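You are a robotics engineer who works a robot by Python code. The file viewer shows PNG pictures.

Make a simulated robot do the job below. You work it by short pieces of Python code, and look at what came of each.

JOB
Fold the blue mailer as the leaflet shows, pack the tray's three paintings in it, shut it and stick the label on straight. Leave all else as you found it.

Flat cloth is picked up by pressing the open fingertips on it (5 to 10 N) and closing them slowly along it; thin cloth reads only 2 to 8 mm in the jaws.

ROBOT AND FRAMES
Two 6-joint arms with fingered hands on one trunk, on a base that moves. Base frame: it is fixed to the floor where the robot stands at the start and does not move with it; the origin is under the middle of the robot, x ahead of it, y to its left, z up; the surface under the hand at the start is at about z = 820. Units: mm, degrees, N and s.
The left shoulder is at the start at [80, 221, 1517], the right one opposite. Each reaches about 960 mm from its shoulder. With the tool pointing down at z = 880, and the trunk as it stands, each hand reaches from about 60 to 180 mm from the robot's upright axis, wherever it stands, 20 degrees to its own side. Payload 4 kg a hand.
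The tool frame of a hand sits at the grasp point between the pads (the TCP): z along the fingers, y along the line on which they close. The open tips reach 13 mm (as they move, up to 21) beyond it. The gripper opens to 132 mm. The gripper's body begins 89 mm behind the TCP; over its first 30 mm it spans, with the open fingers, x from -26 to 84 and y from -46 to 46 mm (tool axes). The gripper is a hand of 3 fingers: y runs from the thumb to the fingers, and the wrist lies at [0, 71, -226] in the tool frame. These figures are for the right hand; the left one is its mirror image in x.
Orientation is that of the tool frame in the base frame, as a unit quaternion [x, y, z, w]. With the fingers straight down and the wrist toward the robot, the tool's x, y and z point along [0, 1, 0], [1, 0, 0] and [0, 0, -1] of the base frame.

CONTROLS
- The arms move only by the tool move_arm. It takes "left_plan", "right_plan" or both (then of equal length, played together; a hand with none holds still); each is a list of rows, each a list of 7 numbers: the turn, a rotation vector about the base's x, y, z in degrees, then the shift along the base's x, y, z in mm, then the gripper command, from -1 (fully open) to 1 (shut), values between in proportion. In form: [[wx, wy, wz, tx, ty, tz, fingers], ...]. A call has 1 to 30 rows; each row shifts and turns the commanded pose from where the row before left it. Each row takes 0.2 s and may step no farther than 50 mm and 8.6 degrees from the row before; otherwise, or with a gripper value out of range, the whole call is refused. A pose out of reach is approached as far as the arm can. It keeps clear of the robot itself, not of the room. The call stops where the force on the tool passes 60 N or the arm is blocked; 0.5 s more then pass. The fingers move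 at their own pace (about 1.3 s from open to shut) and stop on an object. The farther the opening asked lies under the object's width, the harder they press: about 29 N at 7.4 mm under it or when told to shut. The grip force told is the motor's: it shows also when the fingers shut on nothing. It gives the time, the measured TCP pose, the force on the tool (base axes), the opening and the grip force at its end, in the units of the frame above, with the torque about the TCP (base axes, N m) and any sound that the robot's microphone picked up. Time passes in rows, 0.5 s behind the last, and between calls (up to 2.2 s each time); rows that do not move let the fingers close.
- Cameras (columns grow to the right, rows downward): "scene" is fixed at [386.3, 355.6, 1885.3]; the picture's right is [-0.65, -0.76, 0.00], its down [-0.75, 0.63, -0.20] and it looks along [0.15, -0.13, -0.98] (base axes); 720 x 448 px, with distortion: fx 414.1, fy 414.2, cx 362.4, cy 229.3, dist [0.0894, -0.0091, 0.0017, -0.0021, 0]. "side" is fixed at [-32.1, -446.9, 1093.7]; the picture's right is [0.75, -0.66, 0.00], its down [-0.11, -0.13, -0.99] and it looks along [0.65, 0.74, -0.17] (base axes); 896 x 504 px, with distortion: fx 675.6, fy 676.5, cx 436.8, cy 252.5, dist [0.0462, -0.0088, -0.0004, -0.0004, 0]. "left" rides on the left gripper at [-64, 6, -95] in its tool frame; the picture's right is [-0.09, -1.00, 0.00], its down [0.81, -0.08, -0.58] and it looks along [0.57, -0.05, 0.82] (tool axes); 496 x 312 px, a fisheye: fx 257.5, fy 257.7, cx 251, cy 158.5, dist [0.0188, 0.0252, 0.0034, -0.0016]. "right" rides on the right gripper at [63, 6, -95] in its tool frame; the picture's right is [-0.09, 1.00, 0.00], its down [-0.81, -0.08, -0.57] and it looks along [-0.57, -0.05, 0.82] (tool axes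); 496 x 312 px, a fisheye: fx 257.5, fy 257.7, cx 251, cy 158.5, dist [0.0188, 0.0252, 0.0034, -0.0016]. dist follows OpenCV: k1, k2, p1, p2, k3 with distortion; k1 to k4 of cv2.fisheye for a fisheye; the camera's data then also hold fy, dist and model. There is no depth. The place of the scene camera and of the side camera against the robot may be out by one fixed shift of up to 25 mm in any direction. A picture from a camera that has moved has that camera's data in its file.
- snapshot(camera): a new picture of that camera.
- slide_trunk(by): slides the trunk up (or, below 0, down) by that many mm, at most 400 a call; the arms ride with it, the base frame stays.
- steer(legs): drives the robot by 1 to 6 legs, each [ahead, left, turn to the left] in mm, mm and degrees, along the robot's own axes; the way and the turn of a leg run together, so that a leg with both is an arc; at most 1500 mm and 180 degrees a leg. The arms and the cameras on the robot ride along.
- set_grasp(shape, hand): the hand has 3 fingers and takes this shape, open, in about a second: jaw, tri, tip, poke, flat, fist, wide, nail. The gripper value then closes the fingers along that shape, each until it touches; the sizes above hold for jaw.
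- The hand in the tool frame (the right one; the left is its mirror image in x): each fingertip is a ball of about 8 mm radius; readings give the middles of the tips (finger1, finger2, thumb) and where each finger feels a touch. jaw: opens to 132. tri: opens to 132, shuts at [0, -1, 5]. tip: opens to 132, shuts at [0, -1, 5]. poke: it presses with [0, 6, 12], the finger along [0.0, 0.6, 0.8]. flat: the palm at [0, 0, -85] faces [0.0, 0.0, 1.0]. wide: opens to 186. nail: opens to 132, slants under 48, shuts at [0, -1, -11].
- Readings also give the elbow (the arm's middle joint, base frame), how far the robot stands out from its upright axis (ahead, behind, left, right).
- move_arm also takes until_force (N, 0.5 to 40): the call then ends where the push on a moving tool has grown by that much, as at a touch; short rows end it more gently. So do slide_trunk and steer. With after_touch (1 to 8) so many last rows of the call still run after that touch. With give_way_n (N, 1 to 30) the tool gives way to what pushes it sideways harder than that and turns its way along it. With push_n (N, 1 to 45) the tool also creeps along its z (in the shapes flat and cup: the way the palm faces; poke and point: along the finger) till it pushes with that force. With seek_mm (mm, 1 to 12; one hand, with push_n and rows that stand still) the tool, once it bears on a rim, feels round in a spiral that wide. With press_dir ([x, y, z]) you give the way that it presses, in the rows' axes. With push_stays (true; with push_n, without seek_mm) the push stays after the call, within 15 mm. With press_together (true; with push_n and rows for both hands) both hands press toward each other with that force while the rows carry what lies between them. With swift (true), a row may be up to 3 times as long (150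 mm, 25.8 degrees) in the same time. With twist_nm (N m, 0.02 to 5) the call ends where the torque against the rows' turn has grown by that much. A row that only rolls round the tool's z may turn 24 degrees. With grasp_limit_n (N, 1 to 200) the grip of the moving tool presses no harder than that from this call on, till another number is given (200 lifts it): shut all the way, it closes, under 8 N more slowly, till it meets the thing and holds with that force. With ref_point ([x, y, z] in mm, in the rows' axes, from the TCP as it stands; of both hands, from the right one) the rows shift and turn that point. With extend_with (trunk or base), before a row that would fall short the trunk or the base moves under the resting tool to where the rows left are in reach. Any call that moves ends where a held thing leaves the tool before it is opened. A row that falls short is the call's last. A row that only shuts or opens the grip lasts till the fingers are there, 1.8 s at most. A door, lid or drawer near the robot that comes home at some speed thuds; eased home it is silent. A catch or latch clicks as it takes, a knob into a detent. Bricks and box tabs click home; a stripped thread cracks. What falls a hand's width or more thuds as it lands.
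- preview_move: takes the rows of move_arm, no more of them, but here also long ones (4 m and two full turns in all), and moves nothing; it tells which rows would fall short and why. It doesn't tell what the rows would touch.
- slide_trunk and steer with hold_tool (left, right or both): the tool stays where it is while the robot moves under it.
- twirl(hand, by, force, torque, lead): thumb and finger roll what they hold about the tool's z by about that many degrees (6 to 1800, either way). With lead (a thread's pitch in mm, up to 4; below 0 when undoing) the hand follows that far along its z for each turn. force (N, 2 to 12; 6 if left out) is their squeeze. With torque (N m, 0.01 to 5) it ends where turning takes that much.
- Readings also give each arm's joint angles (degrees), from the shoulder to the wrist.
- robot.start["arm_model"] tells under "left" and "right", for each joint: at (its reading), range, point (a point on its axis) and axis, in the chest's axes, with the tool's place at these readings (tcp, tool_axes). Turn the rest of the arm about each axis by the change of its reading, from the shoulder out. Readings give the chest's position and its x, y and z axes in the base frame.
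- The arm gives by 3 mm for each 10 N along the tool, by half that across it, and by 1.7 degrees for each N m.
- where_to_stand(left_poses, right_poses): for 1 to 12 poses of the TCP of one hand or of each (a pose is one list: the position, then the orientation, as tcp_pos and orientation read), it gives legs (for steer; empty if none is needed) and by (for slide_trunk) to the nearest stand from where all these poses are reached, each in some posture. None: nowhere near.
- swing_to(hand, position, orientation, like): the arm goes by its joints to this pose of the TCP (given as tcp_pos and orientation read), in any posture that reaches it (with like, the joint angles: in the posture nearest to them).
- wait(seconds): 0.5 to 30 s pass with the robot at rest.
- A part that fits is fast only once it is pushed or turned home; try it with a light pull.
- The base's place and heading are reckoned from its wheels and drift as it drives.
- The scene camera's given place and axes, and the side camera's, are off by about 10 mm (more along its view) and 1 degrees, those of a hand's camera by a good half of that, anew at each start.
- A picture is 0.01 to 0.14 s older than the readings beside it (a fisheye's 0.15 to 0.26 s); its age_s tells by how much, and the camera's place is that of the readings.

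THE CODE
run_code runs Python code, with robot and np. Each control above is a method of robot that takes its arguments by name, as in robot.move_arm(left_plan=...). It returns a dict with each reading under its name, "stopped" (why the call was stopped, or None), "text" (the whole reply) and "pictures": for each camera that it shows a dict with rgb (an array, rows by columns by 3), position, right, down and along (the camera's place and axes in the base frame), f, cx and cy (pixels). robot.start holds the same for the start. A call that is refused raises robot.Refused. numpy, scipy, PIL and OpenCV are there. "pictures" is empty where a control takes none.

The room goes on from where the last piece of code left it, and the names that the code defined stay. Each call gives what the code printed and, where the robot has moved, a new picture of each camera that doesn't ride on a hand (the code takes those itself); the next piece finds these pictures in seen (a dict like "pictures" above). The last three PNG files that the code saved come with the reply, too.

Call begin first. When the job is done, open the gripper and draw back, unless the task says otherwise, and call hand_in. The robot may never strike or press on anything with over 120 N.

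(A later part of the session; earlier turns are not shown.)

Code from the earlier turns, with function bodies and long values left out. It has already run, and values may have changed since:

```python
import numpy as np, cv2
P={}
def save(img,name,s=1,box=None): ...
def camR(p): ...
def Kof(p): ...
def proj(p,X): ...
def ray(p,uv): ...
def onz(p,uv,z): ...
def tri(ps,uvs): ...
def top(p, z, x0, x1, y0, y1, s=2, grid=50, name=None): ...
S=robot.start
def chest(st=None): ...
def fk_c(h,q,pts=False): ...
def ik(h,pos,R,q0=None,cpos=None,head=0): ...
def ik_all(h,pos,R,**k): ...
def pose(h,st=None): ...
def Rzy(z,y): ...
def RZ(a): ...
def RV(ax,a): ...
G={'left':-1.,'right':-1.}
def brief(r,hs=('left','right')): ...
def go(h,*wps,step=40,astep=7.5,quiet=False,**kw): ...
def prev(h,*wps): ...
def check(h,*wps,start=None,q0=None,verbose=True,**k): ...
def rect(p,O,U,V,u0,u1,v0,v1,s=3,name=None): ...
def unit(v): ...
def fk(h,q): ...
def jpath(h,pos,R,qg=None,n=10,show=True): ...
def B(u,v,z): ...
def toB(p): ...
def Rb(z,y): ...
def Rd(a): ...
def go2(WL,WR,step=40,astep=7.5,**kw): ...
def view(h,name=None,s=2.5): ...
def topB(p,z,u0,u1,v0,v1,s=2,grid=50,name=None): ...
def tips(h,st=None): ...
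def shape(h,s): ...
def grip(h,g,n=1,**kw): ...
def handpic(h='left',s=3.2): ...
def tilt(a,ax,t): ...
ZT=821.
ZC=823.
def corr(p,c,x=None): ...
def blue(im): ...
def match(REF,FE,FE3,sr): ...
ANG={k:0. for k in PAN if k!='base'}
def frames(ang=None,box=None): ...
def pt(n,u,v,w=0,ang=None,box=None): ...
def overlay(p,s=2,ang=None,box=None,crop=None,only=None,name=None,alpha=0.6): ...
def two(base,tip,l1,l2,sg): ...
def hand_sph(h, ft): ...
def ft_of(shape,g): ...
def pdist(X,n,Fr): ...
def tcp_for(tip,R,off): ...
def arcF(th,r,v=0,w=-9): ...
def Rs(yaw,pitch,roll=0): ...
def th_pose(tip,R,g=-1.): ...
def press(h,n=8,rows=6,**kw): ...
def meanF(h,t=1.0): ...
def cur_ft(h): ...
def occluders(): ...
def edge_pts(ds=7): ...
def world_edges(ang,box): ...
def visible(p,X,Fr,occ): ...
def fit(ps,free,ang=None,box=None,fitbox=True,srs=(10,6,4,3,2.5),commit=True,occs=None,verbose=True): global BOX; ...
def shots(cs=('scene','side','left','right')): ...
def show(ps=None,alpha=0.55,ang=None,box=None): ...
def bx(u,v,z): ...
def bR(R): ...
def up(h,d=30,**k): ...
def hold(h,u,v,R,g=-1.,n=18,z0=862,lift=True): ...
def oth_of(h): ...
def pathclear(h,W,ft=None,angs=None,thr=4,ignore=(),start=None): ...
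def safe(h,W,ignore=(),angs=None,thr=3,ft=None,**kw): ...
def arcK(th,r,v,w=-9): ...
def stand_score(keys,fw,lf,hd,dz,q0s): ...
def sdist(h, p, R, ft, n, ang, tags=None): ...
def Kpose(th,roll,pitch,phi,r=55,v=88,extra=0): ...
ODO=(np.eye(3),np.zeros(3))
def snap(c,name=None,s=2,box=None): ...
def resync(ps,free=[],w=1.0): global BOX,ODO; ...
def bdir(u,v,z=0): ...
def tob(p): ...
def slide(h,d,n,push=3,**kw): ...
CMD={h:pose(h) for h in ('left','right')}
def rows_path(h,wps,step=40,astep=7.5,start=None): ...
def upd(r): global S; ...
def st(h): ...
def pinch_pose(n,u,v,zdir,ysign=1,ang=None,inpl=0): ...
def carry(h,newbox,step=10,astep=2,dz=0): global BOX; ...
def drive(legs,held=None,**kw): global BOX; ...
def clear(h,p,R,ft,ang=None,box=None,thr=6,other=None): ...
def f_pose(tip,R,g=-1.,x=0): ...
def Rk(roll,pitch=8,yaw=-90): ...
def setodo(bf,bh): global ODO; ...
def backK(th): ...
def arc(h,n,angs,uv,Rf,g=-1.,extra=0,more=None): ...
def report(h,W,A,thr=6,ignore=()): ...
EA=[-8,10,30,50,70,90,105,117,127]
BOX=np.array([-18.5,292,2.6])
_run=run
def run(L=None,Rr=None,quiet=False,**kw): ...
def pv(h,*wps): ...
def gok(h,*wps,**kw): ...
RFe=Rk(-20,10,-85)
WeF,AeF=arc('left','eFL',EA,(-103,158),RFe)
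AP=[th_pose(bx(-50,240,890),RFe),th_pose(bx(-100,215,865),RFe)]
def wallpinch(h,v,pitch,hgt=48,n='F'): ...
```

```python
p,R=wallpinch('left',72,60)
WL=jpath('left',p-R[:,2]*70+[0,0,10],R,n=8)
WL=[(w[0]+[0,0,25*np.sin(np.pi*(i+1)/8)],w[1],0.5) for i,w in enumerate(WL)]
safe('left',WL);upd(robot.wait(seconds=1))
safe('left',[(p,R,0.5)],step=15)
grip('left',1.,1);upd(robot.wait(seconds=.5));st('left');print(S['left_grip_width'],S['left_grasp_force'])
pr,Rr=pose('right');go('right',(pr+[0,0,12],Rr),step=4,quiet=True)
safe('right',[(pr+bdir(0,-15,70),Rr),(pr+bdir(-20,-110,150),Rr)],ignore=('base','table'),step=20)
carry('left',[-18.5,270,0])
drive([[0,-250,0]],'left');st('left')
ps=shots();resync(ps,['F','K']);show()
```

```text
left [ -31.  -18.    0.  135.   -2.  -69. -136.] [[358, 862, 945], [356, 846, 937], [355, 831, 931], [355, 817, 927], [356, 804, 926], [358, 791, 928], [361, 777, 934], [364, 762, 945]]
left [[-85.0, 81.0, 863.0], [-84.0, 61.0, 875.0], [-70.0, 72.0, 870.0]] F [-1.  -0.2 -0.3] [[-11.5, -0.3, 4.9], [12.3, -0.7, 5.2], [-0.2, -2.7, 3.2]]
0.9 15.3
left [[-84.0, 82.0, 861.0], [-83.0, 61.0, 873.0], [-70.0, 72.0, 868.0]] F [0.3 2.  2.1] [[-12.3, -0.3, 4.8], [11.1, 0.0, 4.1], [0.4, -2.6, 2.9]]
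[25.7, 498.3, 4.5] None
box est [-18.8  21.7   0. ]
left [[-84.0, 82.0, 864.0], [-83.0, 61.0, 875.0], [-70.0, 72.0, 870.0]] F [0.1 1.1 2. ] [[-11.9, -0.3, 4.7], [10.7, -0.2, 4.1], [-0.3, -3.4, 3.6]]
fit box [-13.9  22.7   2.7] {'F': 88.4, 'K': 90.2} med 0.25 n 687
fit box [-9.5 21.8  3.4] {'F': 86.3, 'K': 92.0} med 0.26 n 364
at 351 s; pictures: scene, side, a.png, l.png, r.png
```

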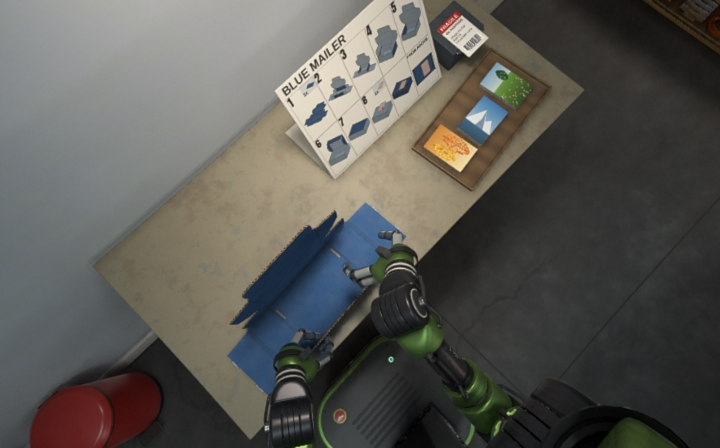

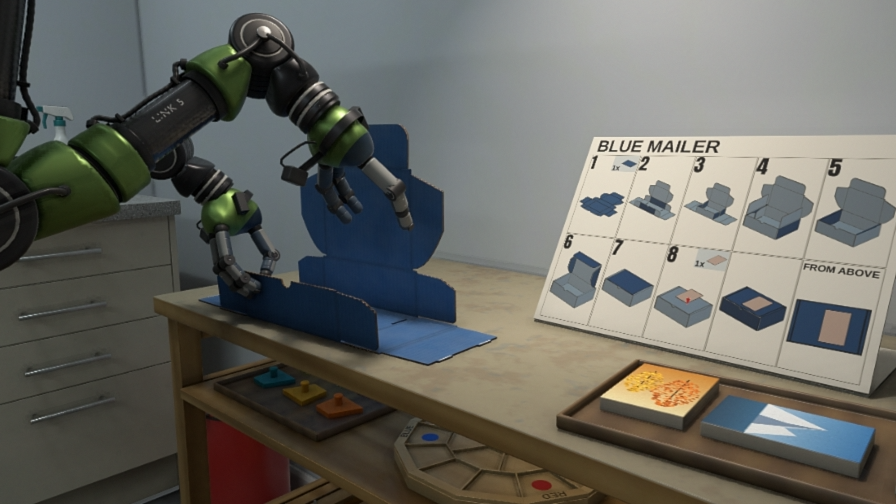

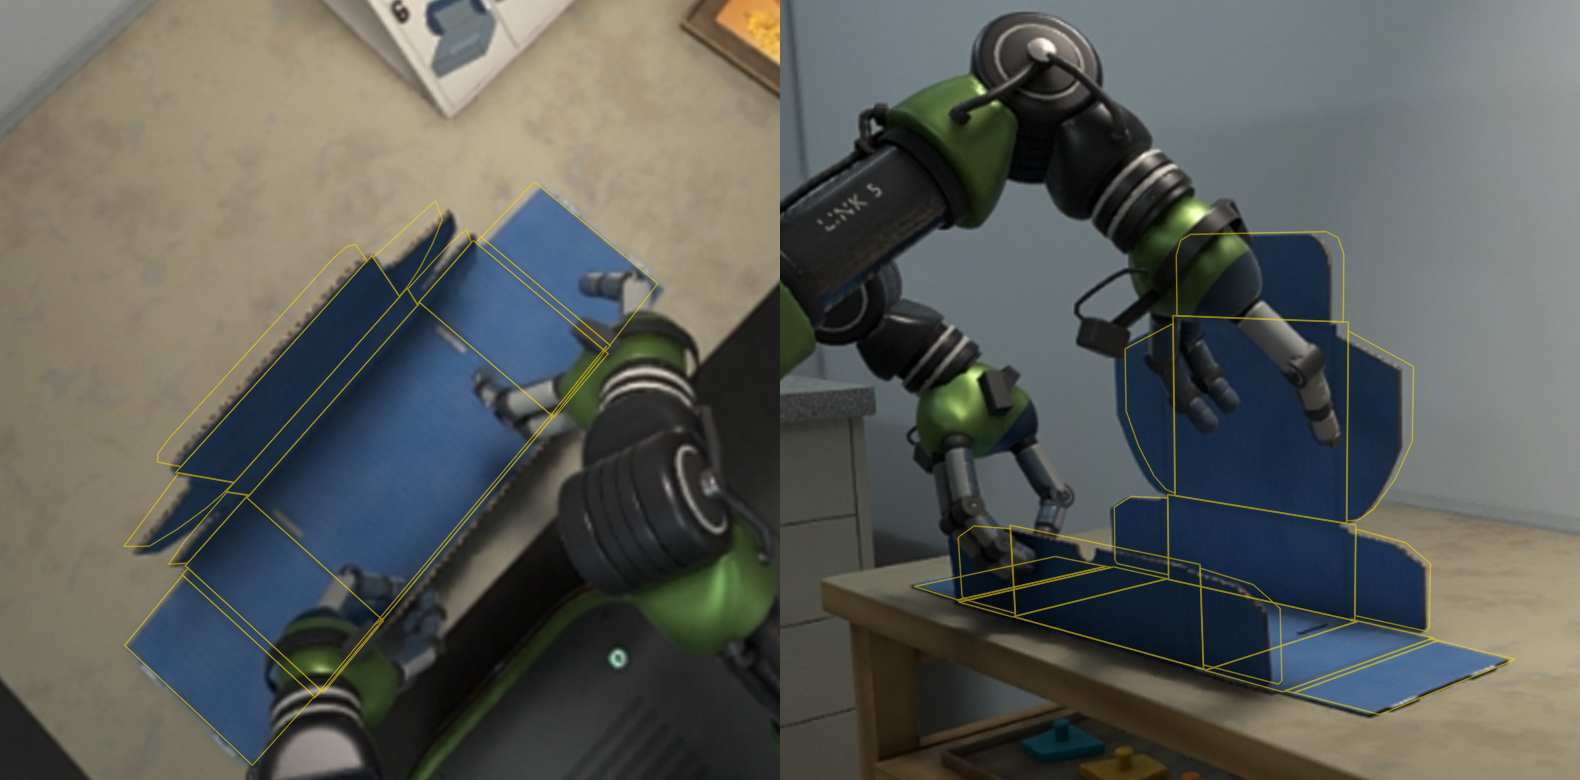

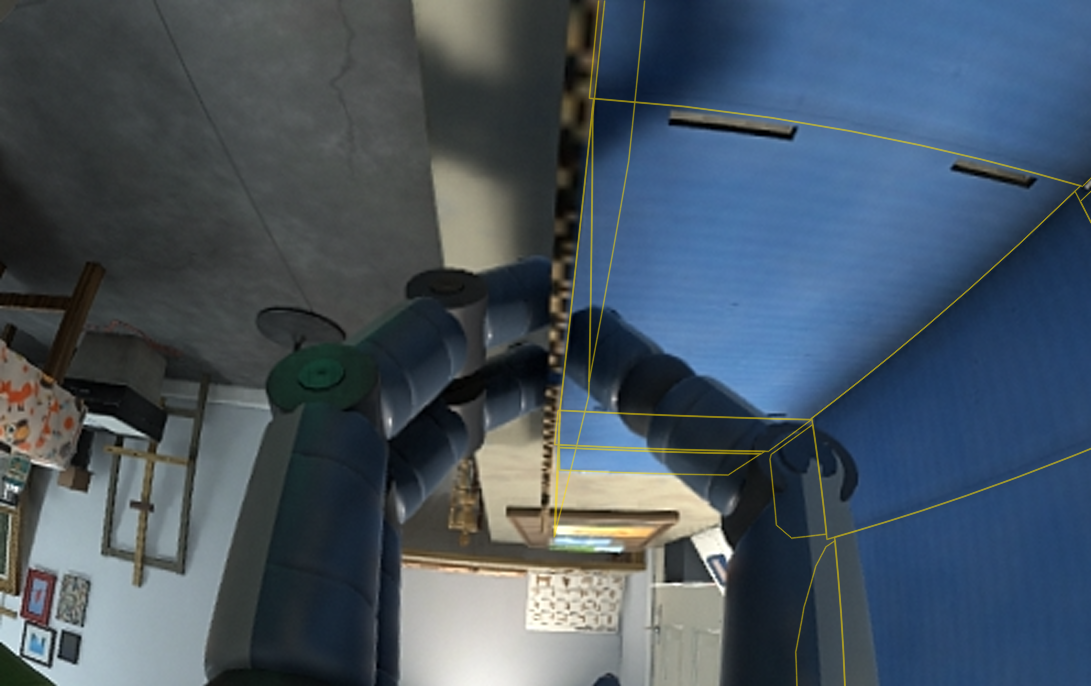

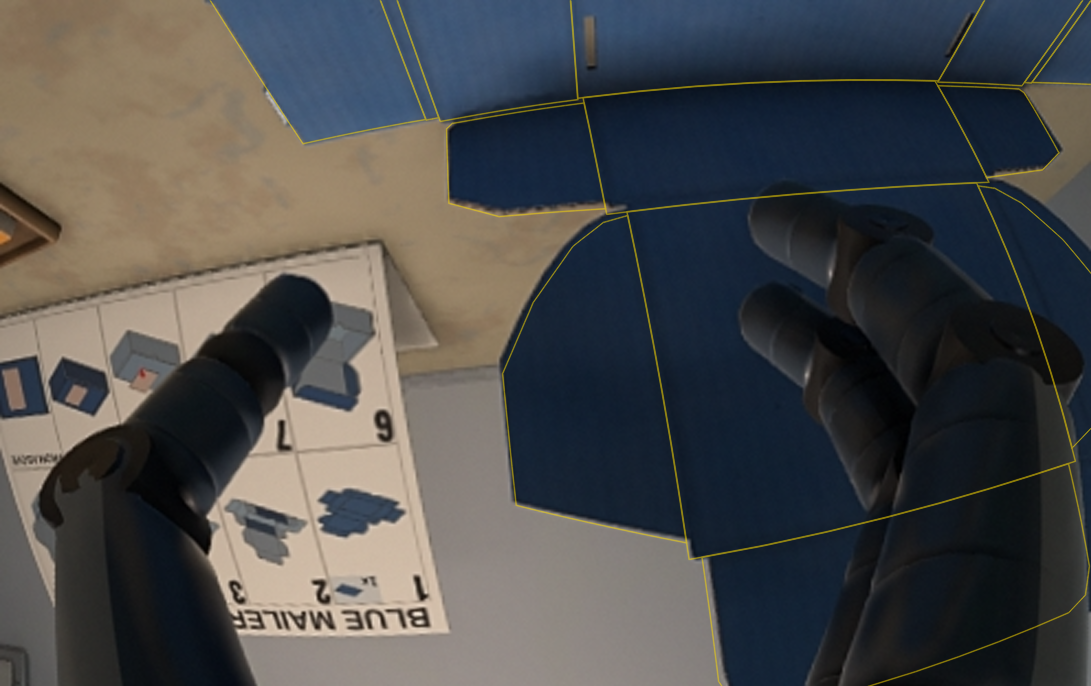

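```python
p,R=CMD['left'];go('left',(p+[0,0,2],R),quiet=True)
carry('left',[BOX[0],BOX[1],-0.5])
print('edge',toB(ODO[0]@B(-130,20,ZT)+ODO[1]))
drive([[-62,0,0]],'left');st('left')
grip('left',0.4,1)
p,R=pose('left');safe('left',[(p-R[:,2]*60,R,0.4),(p-R[:,2]*60+bdir(0,60,70),R,-1)],ignore=('F',),step=20)
drive([[-75,-112,0]])
r=upd(robot.slide_trunk(by=50));CMD={h:pose(h) for h in ('left','right')}
print(toB(S['chest position']));brief(S)
ANG.update(F=90,K=88.5)
ps=shots();resync(ps,['F','K']);fit(shots(),['F','K']);show()
```

```text
left [[-89.0, 88.0, 865.0], [-89.0, 67.0, 876.0], [-75.0, 77.0, 872.0]] F [-0.1 -0.4  0.2] [[-11.5, -0.2, 3.7], [11.3, -0.7, 4.0], [-0.1, -2.8, 4.6]]
edge [-131.1   15.   821. ]
[-36.4, 491.5, 4.6] None
box est [-72.2  21.5  -0.4]
left [[-88.0, 87.0, 865.0], [-89.0, 67.0, 876.0], [-73.0, 77.0, 872.0]] F [-0.   0.6 -0.7] [[-12.2, -0.4, 4.5], [11.0, -0.4, 4.0], [0.3, -2.7, 4.5]]
[-101.7, 374.7, 5.0] None
[-595.8   51.1 1439. ]
left p [ 264.   434.3 1047.8] z [0.0, -0.49, -0.87] y [-1.0, -0.02, 0.0] F [-0.4, 0.0, 0.0] w 131.1 gf 0.1 q [-18, -14, 0, 142, 12, -81, -151]
right p [ 340.4  135.1 1038.3] z [0.54, 0.13, -0.83] y [-0.13, 0.99, 0.06] F [0.8, 0.1, -0.3] w 85.4 gf 0.0 q [1, -20, 0, 144, -35, -90, -91]
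fit box [-73.8  20.4  -1.1] {'F': 85.5, 'K': 90.8} med 0.33 n 827
fit box [-72.6  24.2  -1.7] {'F': 85.7, 'K': 91.6} med 0.27 n 483
fit box [-72.7  24.2  -1.8] {'F': 85.6, 'K': 90.9} med 0.30 n 1331
at 362 s; pictures: scene, side, a.png, l.png, r.png
```

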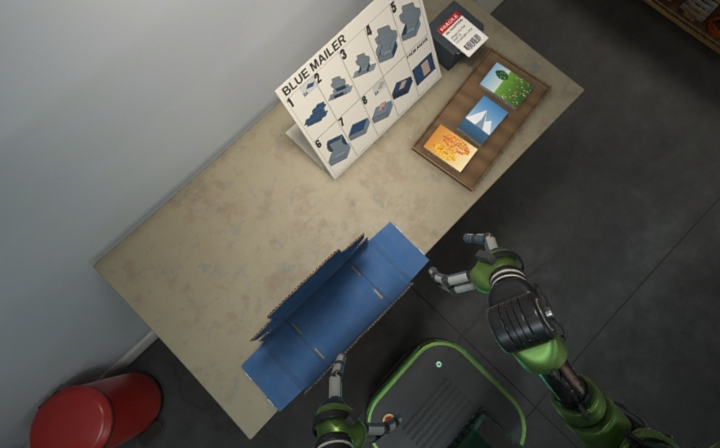

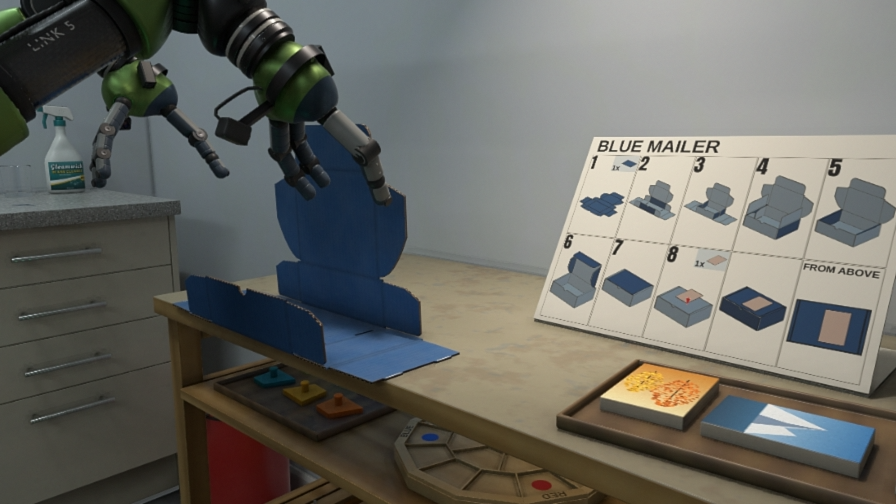

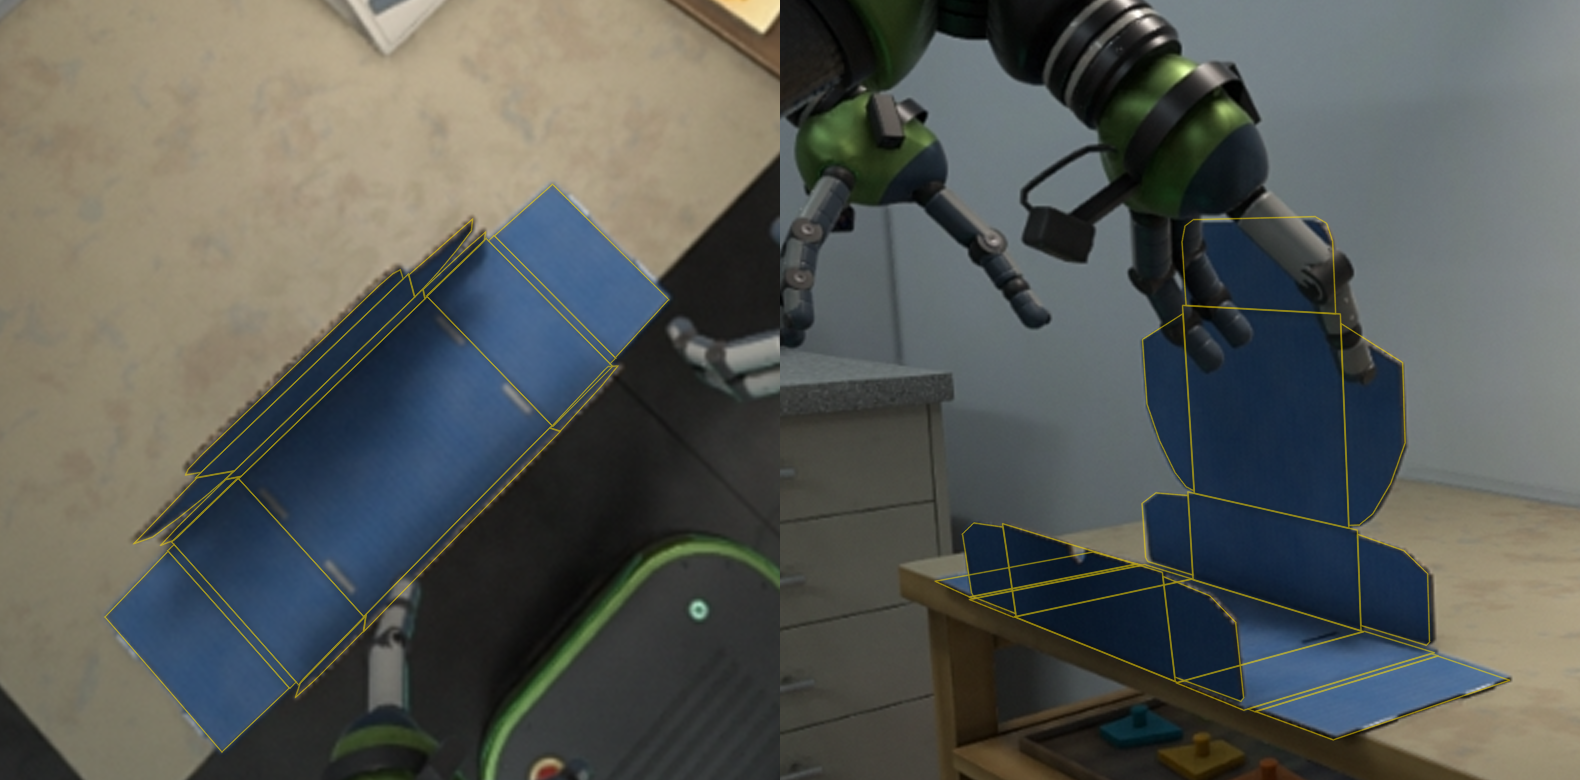

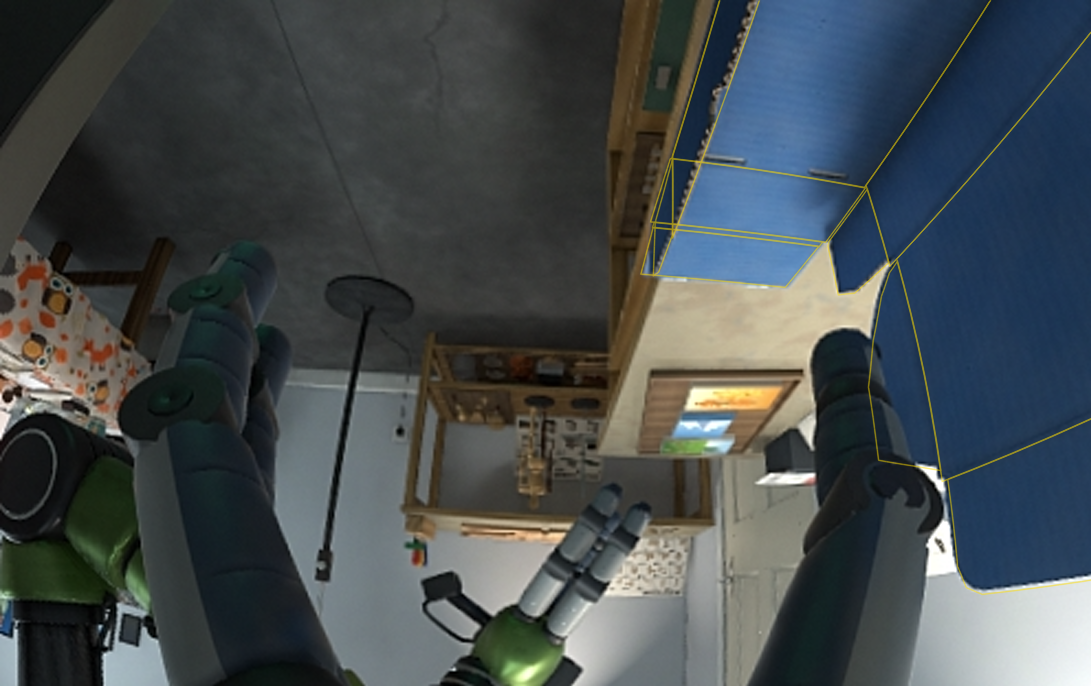

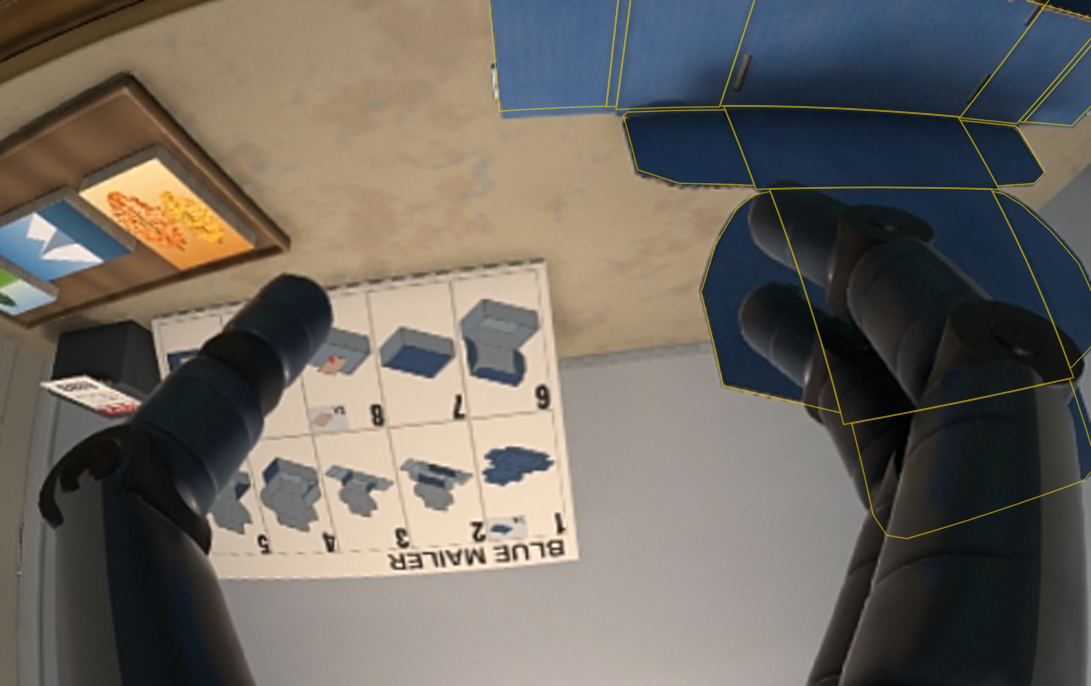

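```python
save(P['side'],'a.png',5,(170,240,480,400));save(P['left'],'l.png',5,(260,0,470,200));save(P['right'],'r.png',5,(200,0,496,120))
```

```text
at 362 s; pictures: a.png, l.png, r.png
```

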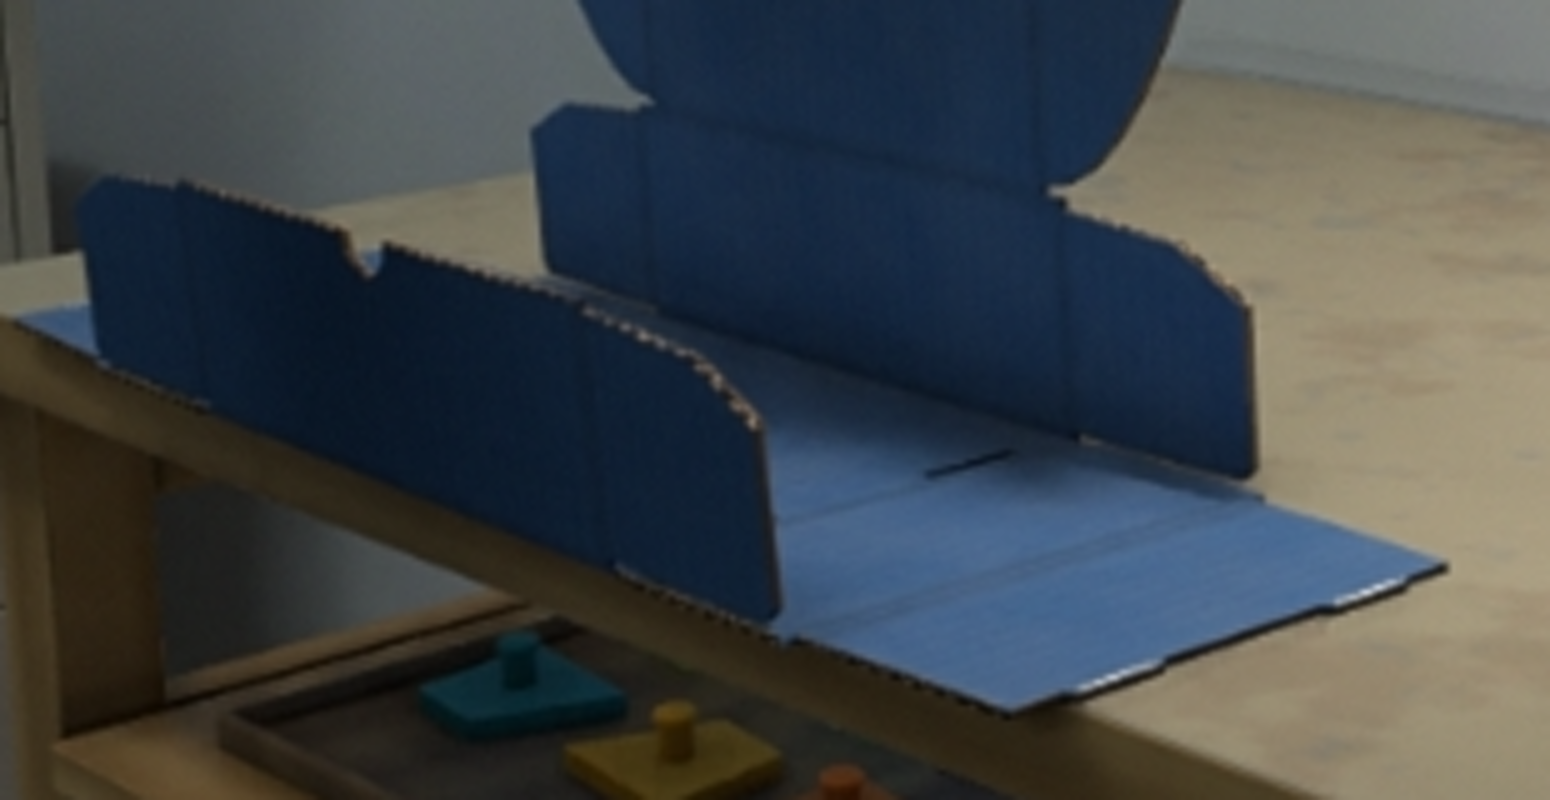

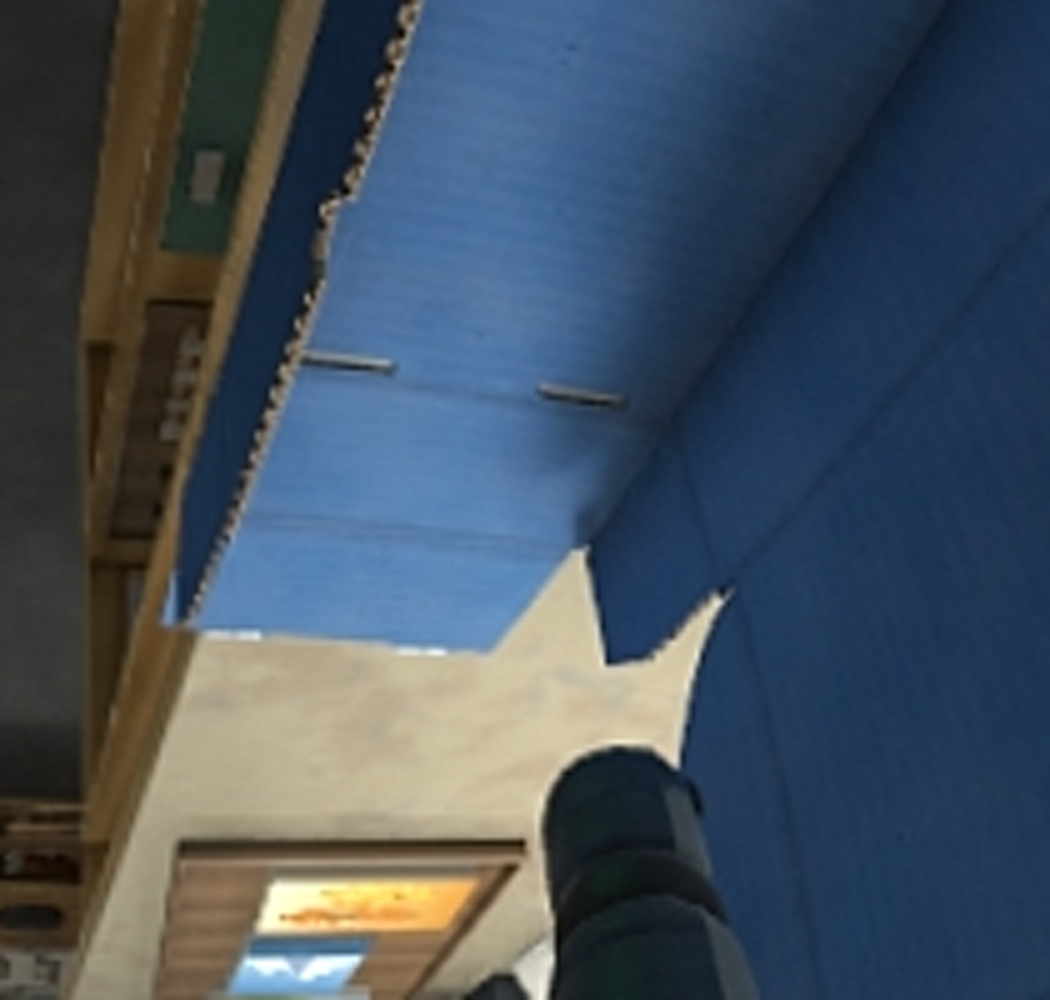

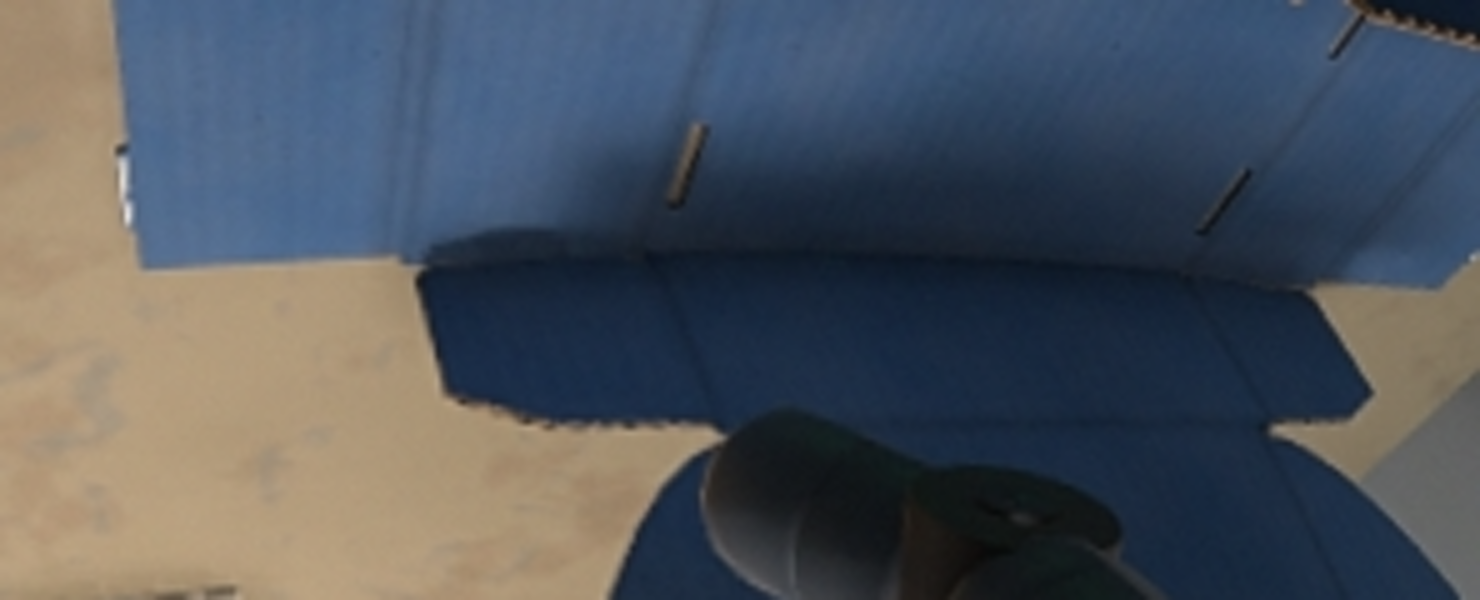

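```python
SG={'left':1,'right':-1}
def holdpose(h,u,v,g,lean=33):
    s_=SG[h];sp=(1-g)*66+17
    R=RV(bdir(1,0),-s_*np.degrees(12*np.sin(np.radians(lean))/sp))@RV(bdir(0,1),-lean)@bR(Rd(-90*s_))
    return bx(u,v,ZC+9)-R@[-6*s_,0,4.5],R,g
def dohold(h,u,v,g,n=20,lean=33,via=None):
    p,R,g=holdpose(h,u,v,g,lean)
    safe(h,(via or [])+[(p+[0,0,110],R,g)],step=30);upd(robot.wait(seconds=.6))
    safe(h,[(p+[0,0,40],R,g),(p+[0,0,6],R,g)],ignore=('base','table','SL','SR'),step=20,thr=2)
    press(h,n,rows=8,press_dir=[0,0,-1],quiet=True);st(h)
def unhold(h,out=(-20,110,150)):
    p,R=pose(h);go(h,(p+[0,0,12],R),step=4,quiet=True);p,R=pose(h)
    safe(h,[(p+[0,0,95],R),(p+bdir(out[0],SG[h]*out[1],out[2]),R)],ignore=('base','table'),step=25,thr=1)
def Rside(h,roll,pitch,yaw=90): return RV(bdir(0,1),-roll)@bR(Rs(-SG[h]*yaw,pitch))
safe('left',[(pose('left')[0]+bdir(40,150,0),pose('left')[1])])
dohold('right',-3,-35,-0.2,n=15)
RFe=Rside('left',0,12,72)
WeF,AeF=arc('left','eFL',EA,(-103,158),RFe)
report('left',WeF,AeF)
WL=jpath('left',*th_pose(bx(-120,215,900),RFe)[:2],n=8)
print(pathclear('left',WL+WeF[:1]),pv('left',*WL,*WeF));check('left',*WL,*WeF);
```

```text
left hand would fall short: row 1 (row 1: joint 6 at its end (1 is at the shoulder); short by 19.0 mm and 0.0 degrees; another posture of the arm reaches the last pose; with extend_with the robot looks for a place from which the rows are in reach)
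left fingertips at the last pose, as now bent (base frame): [[222.0, 593.0, 1037.0], [222.0, 572.0, 1049.0], [371.0, 586.0, 1044.0]]
left maxerr 8.5 at 3/4 min [  -9.  -13.  136.   19.  -94. -172.] max [  14.   -6.  142.   33.  -84. -158.] end [  14.   -6.  136.   33.  -94. -172.] jump 9.0
Traceback (most recent call last):
  File "code73", line 16, in <module>
    safe('left',[(pose('left')[0]+bdir(40,150,0),pose('left')[1])])
    ~~~~^^^^^^^^^^^^^^^^^^^^^^^^^^^^^^^^^^^^^^^^^^^^^^^^^^^^^^^^^^^
  File "code34", line 18, in safe
    kw.setdefault('quiet',True);r=gok(h,*W,**kw)
                                  ~~~^^^^^^^^^^^
  File "code68", line 16, in gok
    if t: print(t);check(h,*wps);raise RuntimeError('path out of reach, not run')
                                 ^^^^^^^^^^^^^^^^^^^^^^^^^^^^^^^^^^^^^^^^^^^^^^^^
RuntimeError: path out of reach, not run
at 362 s; pictures: scene, side
```

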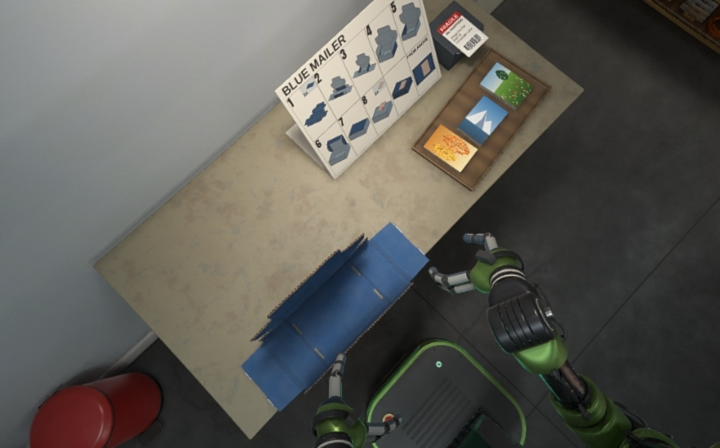

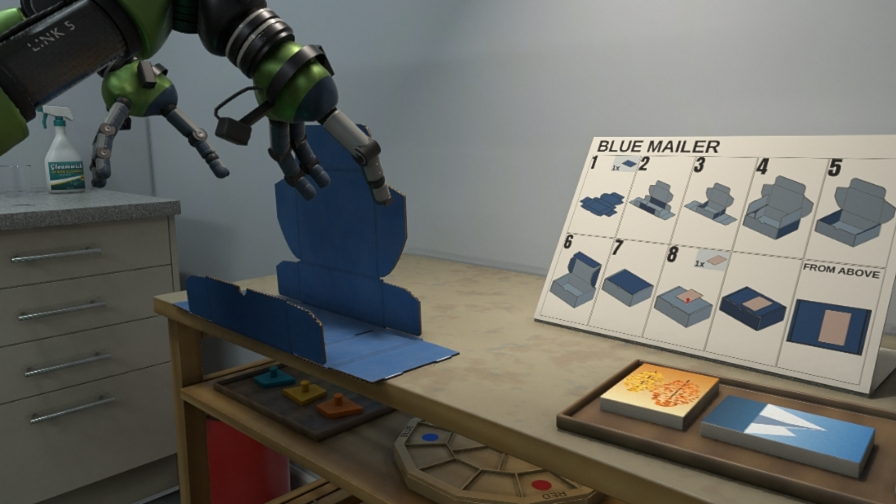

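```python
def jgo(h,pos,R,g=None,bump=(0,0,0),n=8,run_=True,**kw):
    W=jpath(h,pos,R,n=n,show=False)
    W=[(w[0]+bdir(*bump)*np.sin(np.pi*(i+1)/n),w[1],G[h] if g is None else g) for i,w in enumerate(W)]
    if run_: return safe(h,W,**kw)
    return W
RFe=Rside('left',0,10,68)
WeF,AeF=arc('left','eFL',EA,(-103,158),RFe)
jgo('left',*th_pose(bx(-120,200,930),RFe))
dohold('right',-3,-35,-0.2,n=15)
report('left',WeF,AeF)
print(pathclear('left',WeF[:1]),pv('left',*WeF));check('left',*WeF);
```

```text
right [[-4.0, 13.0, 834.0], [16.0, 11.0, 846.0], [4.0, -84.0, 835.0]] F [-1.4 -1.8 16.3] [[16.1, 48.7, 14.3], None, [4.6, -54.0, 14.1]]
{'eFL': -8} {'eFL:t2': 4.0, 'eFL:t3': 0.0}
{'eFL': 10} {'eFL:t3': 0.0}
{'eFL': 30} {'eFL:t3': 0.0}
{'eFL': 50} {'eFL:t3': -0.0}
{'eFL': 70} {'eFL:t3': 0.0}
{'eFL': 90} {'eFL:t3': 0.0}
{'eFL': 105} {'eFL:t3': 0.0}
{'eFL': 117} {'eFL:t3': -0.0}
{'eFL': 127} {'eFL:t3': -0.0}
{} None
left maxerr 0.0 at 2/11 min [   4.  -12.   96.   39. -102.  -88.] max [ 25.  -3. 113.  41. -82. -76.] end [  4.  -5.  97.  39. -82. -76.] jump 5.0
at 373 s; pictures: scene, side
```

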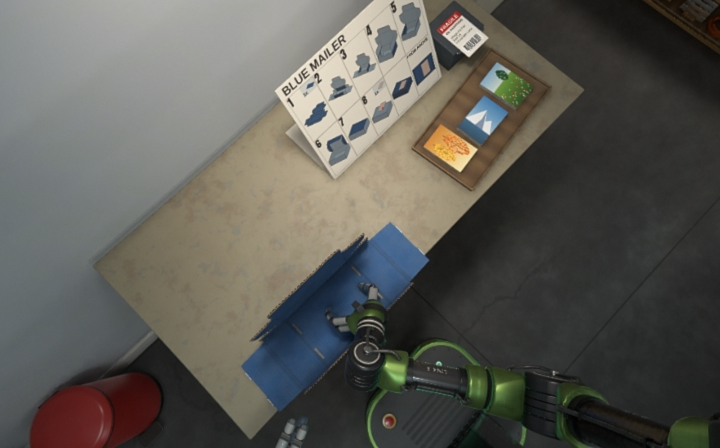

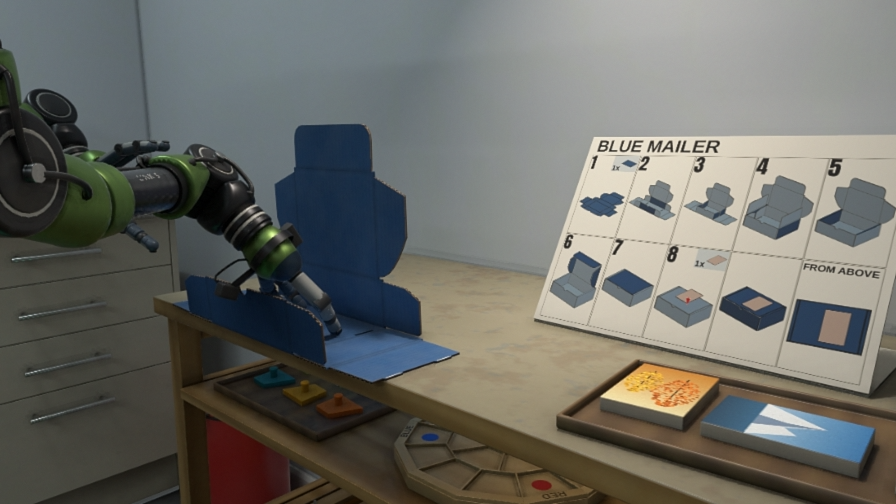

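```python
safe('left',WeF[:1],step=20,ignore=('eFL',))
gok('left',*WeF[1:],step=6,quiet=True);st('left')
fit(shots()[:3],['eFL','F'],{'eFL':124},fitbox=False,commit=False)
gok('left',WeF[5],WeF[4],th_pose(bx(-10,175,885),RFe),step=10,quiet=True)
fit(shots()[:3],['eFL','F','K'],{'eFL':84});show()
```

```text
left [[-32.0, 53.0, 999.0], [-10.0, 63.0, 998.0], [-31.0, 82.0, 852.0]] F [0.4 1.6 0. ] [None, None, [-7.6, -74.7, 7.4]]
fit box [-72.7  24.2  -1.8] {'eFL': 125.9, 'F': 89.2} med 0.32 n 930
fit box [-72.8  24.8  -1.7] {'eFL': 82.2, 'F': 89.0, 'K': 91.1} med 0.35 n 1044
at 383 s; pictures: scene, side, a.png, l.png, r.png
```

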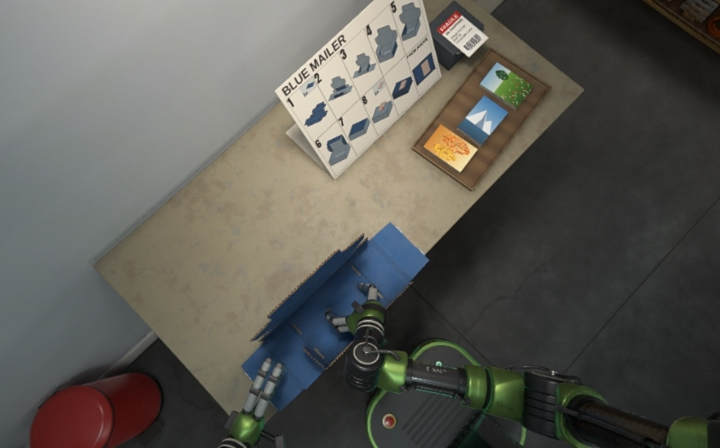

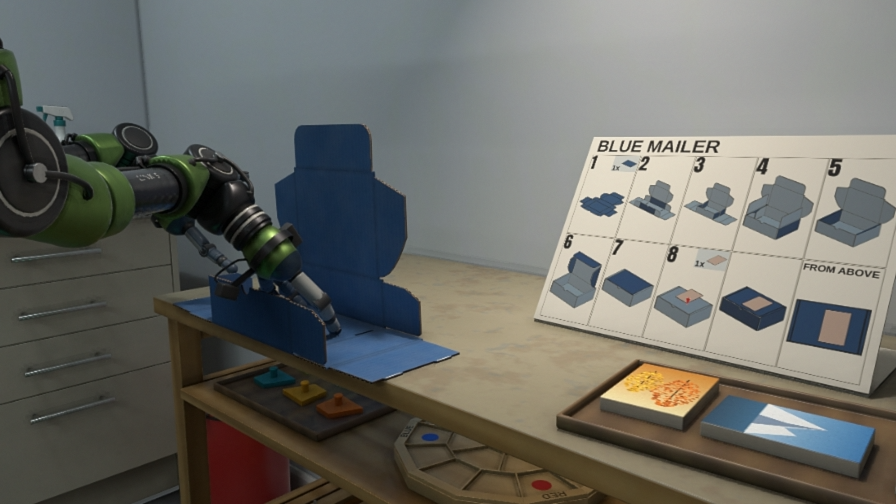

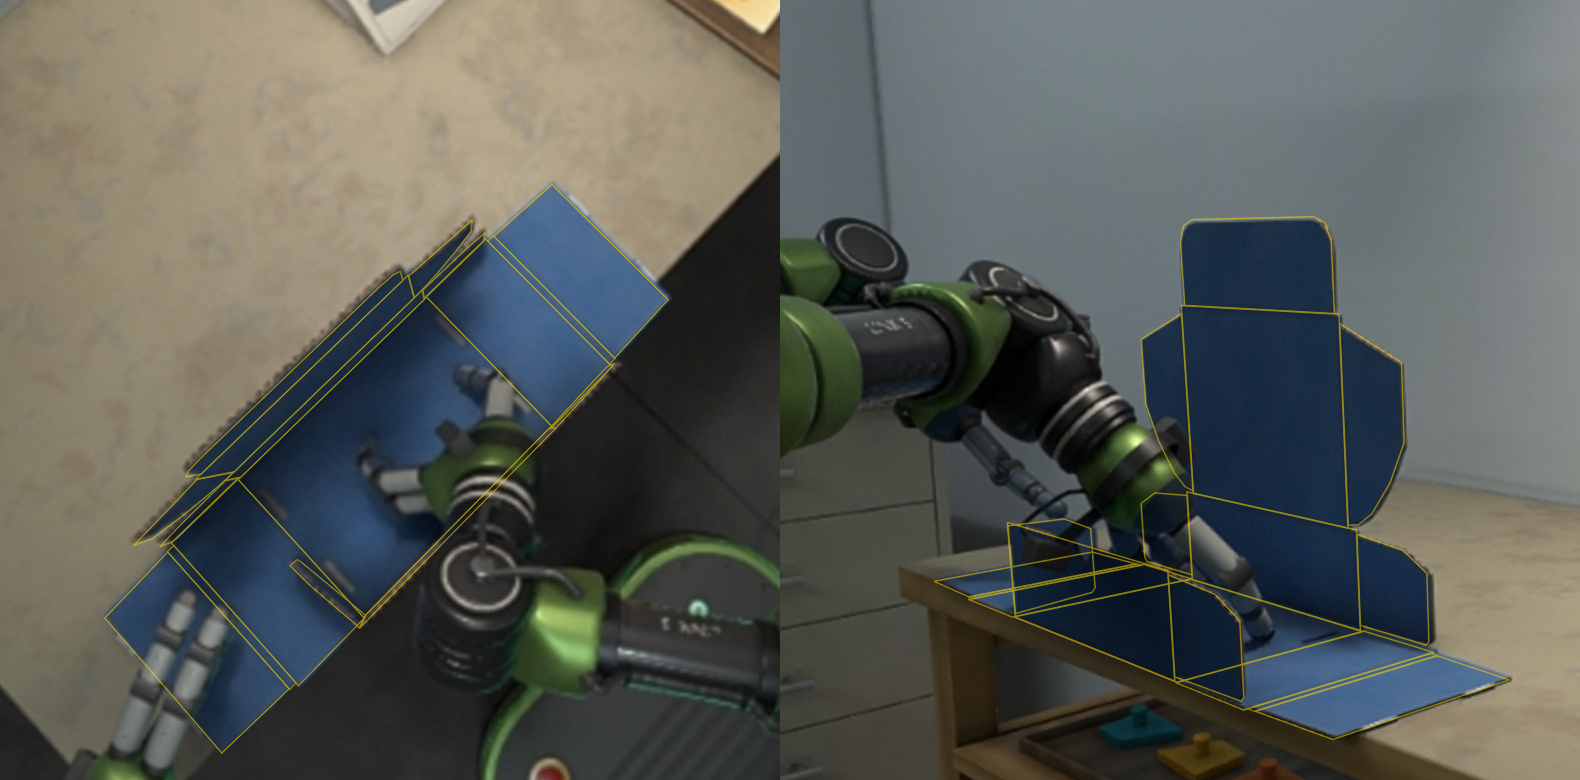

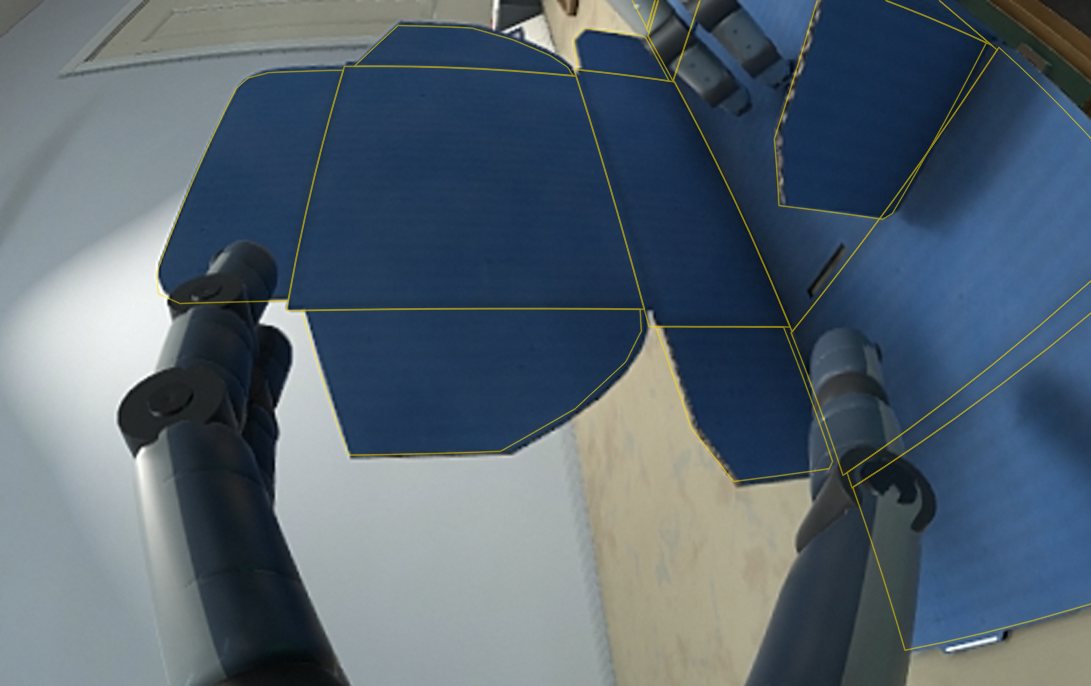

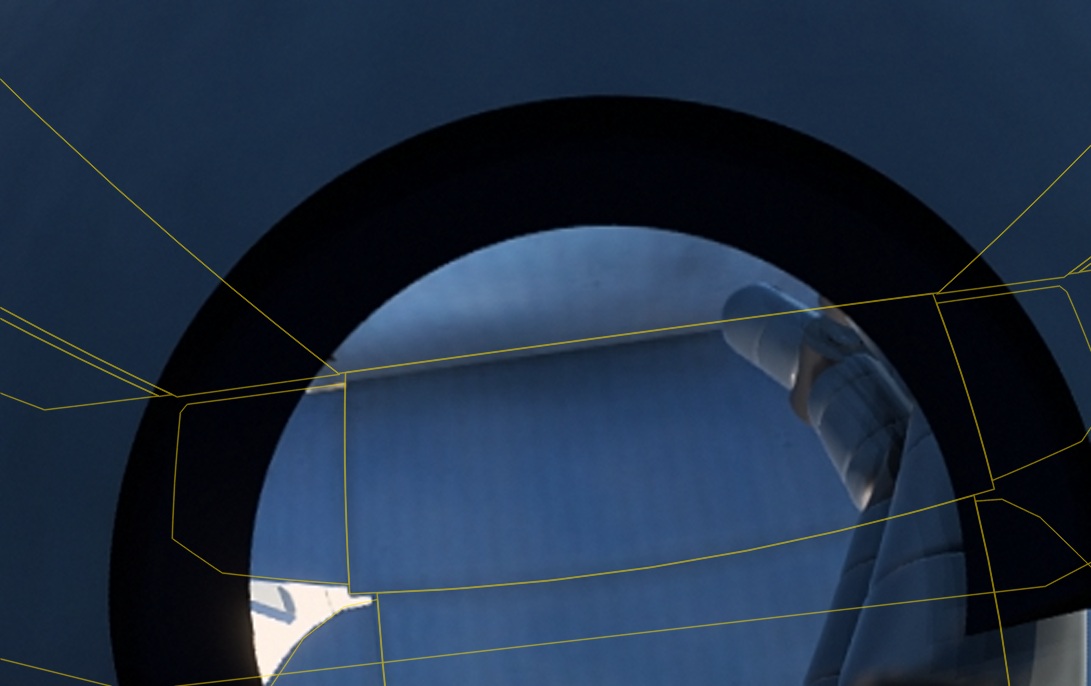

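```python
RKe=lambda a: Rside('left',32-a*0.1,6,93)
WeK,AeK=arc('left','eKL',EA,(101,158),RKe)
report('left',WeK[:2]+WeK[-2:],AeK[:2]+AeK[-2:])
AP=[th_pose(bx(40,215,880),RKe(0)),th_pose(bx(97,205,852),RKe(0))]
safe('left',AP+WeK[:1],step=20,ignore=('eKL',))
gok('left',*WeK[1:4],step=6,quiet=True);st('left')
gok('left',*WeK[4:],step=6,quiet=True);st('left')
fit(shots()[:3],['eKL','K'],{'eKL':124},fitbox=False,commit=False)
gok('left',WeK[5],WeK[4],th_pose(bx(15,175,885),RKe(100)),step=10,quiet=True)
fit(shots()[:3],['eFL','eKL','F','K'],{'eKL':84});show()
```

```text
{'eKL': -8} {'eKL:t2': -1.0, 'eKL:t3': 0.0}
{'eKL': 10} {'eKL:t2': 1.0, 'eKL:t3': 0.0}
{'eKL': 117} {'eKL:t3': 0.0}
{'eKL': 127} {'eKL:t3': -0.0}
left [[-39.0, 129.0, 973.0], [-18.0, 129.0, 983.0], [40.0, 146.0, 847.0]] F [0.8 0.4 0.8] [None, None, [-3.9, -72.3, 10.0]]
left [[-33.0, 64.0, 982.0], [-10.0, 64.0, 988.0], [27.0, 81.0, 846.0]] F [-0.7  0.6  0.8] [None, None, [4.7, -81.6, 10.6]]
fit box [-72.8  24.8  -1.7] {'eKL': 131.4, 'K': 91.1} med 0.30 n 903
fit box [-72.7  23.9  -1.7] {'eFL': 78.1, 'eKL': 89.7, 'F': 89.0, 'K': 90.9} med 0.30 n 1042
at 395 s; pictures: scene, side, a.png, l.png, r.png
```

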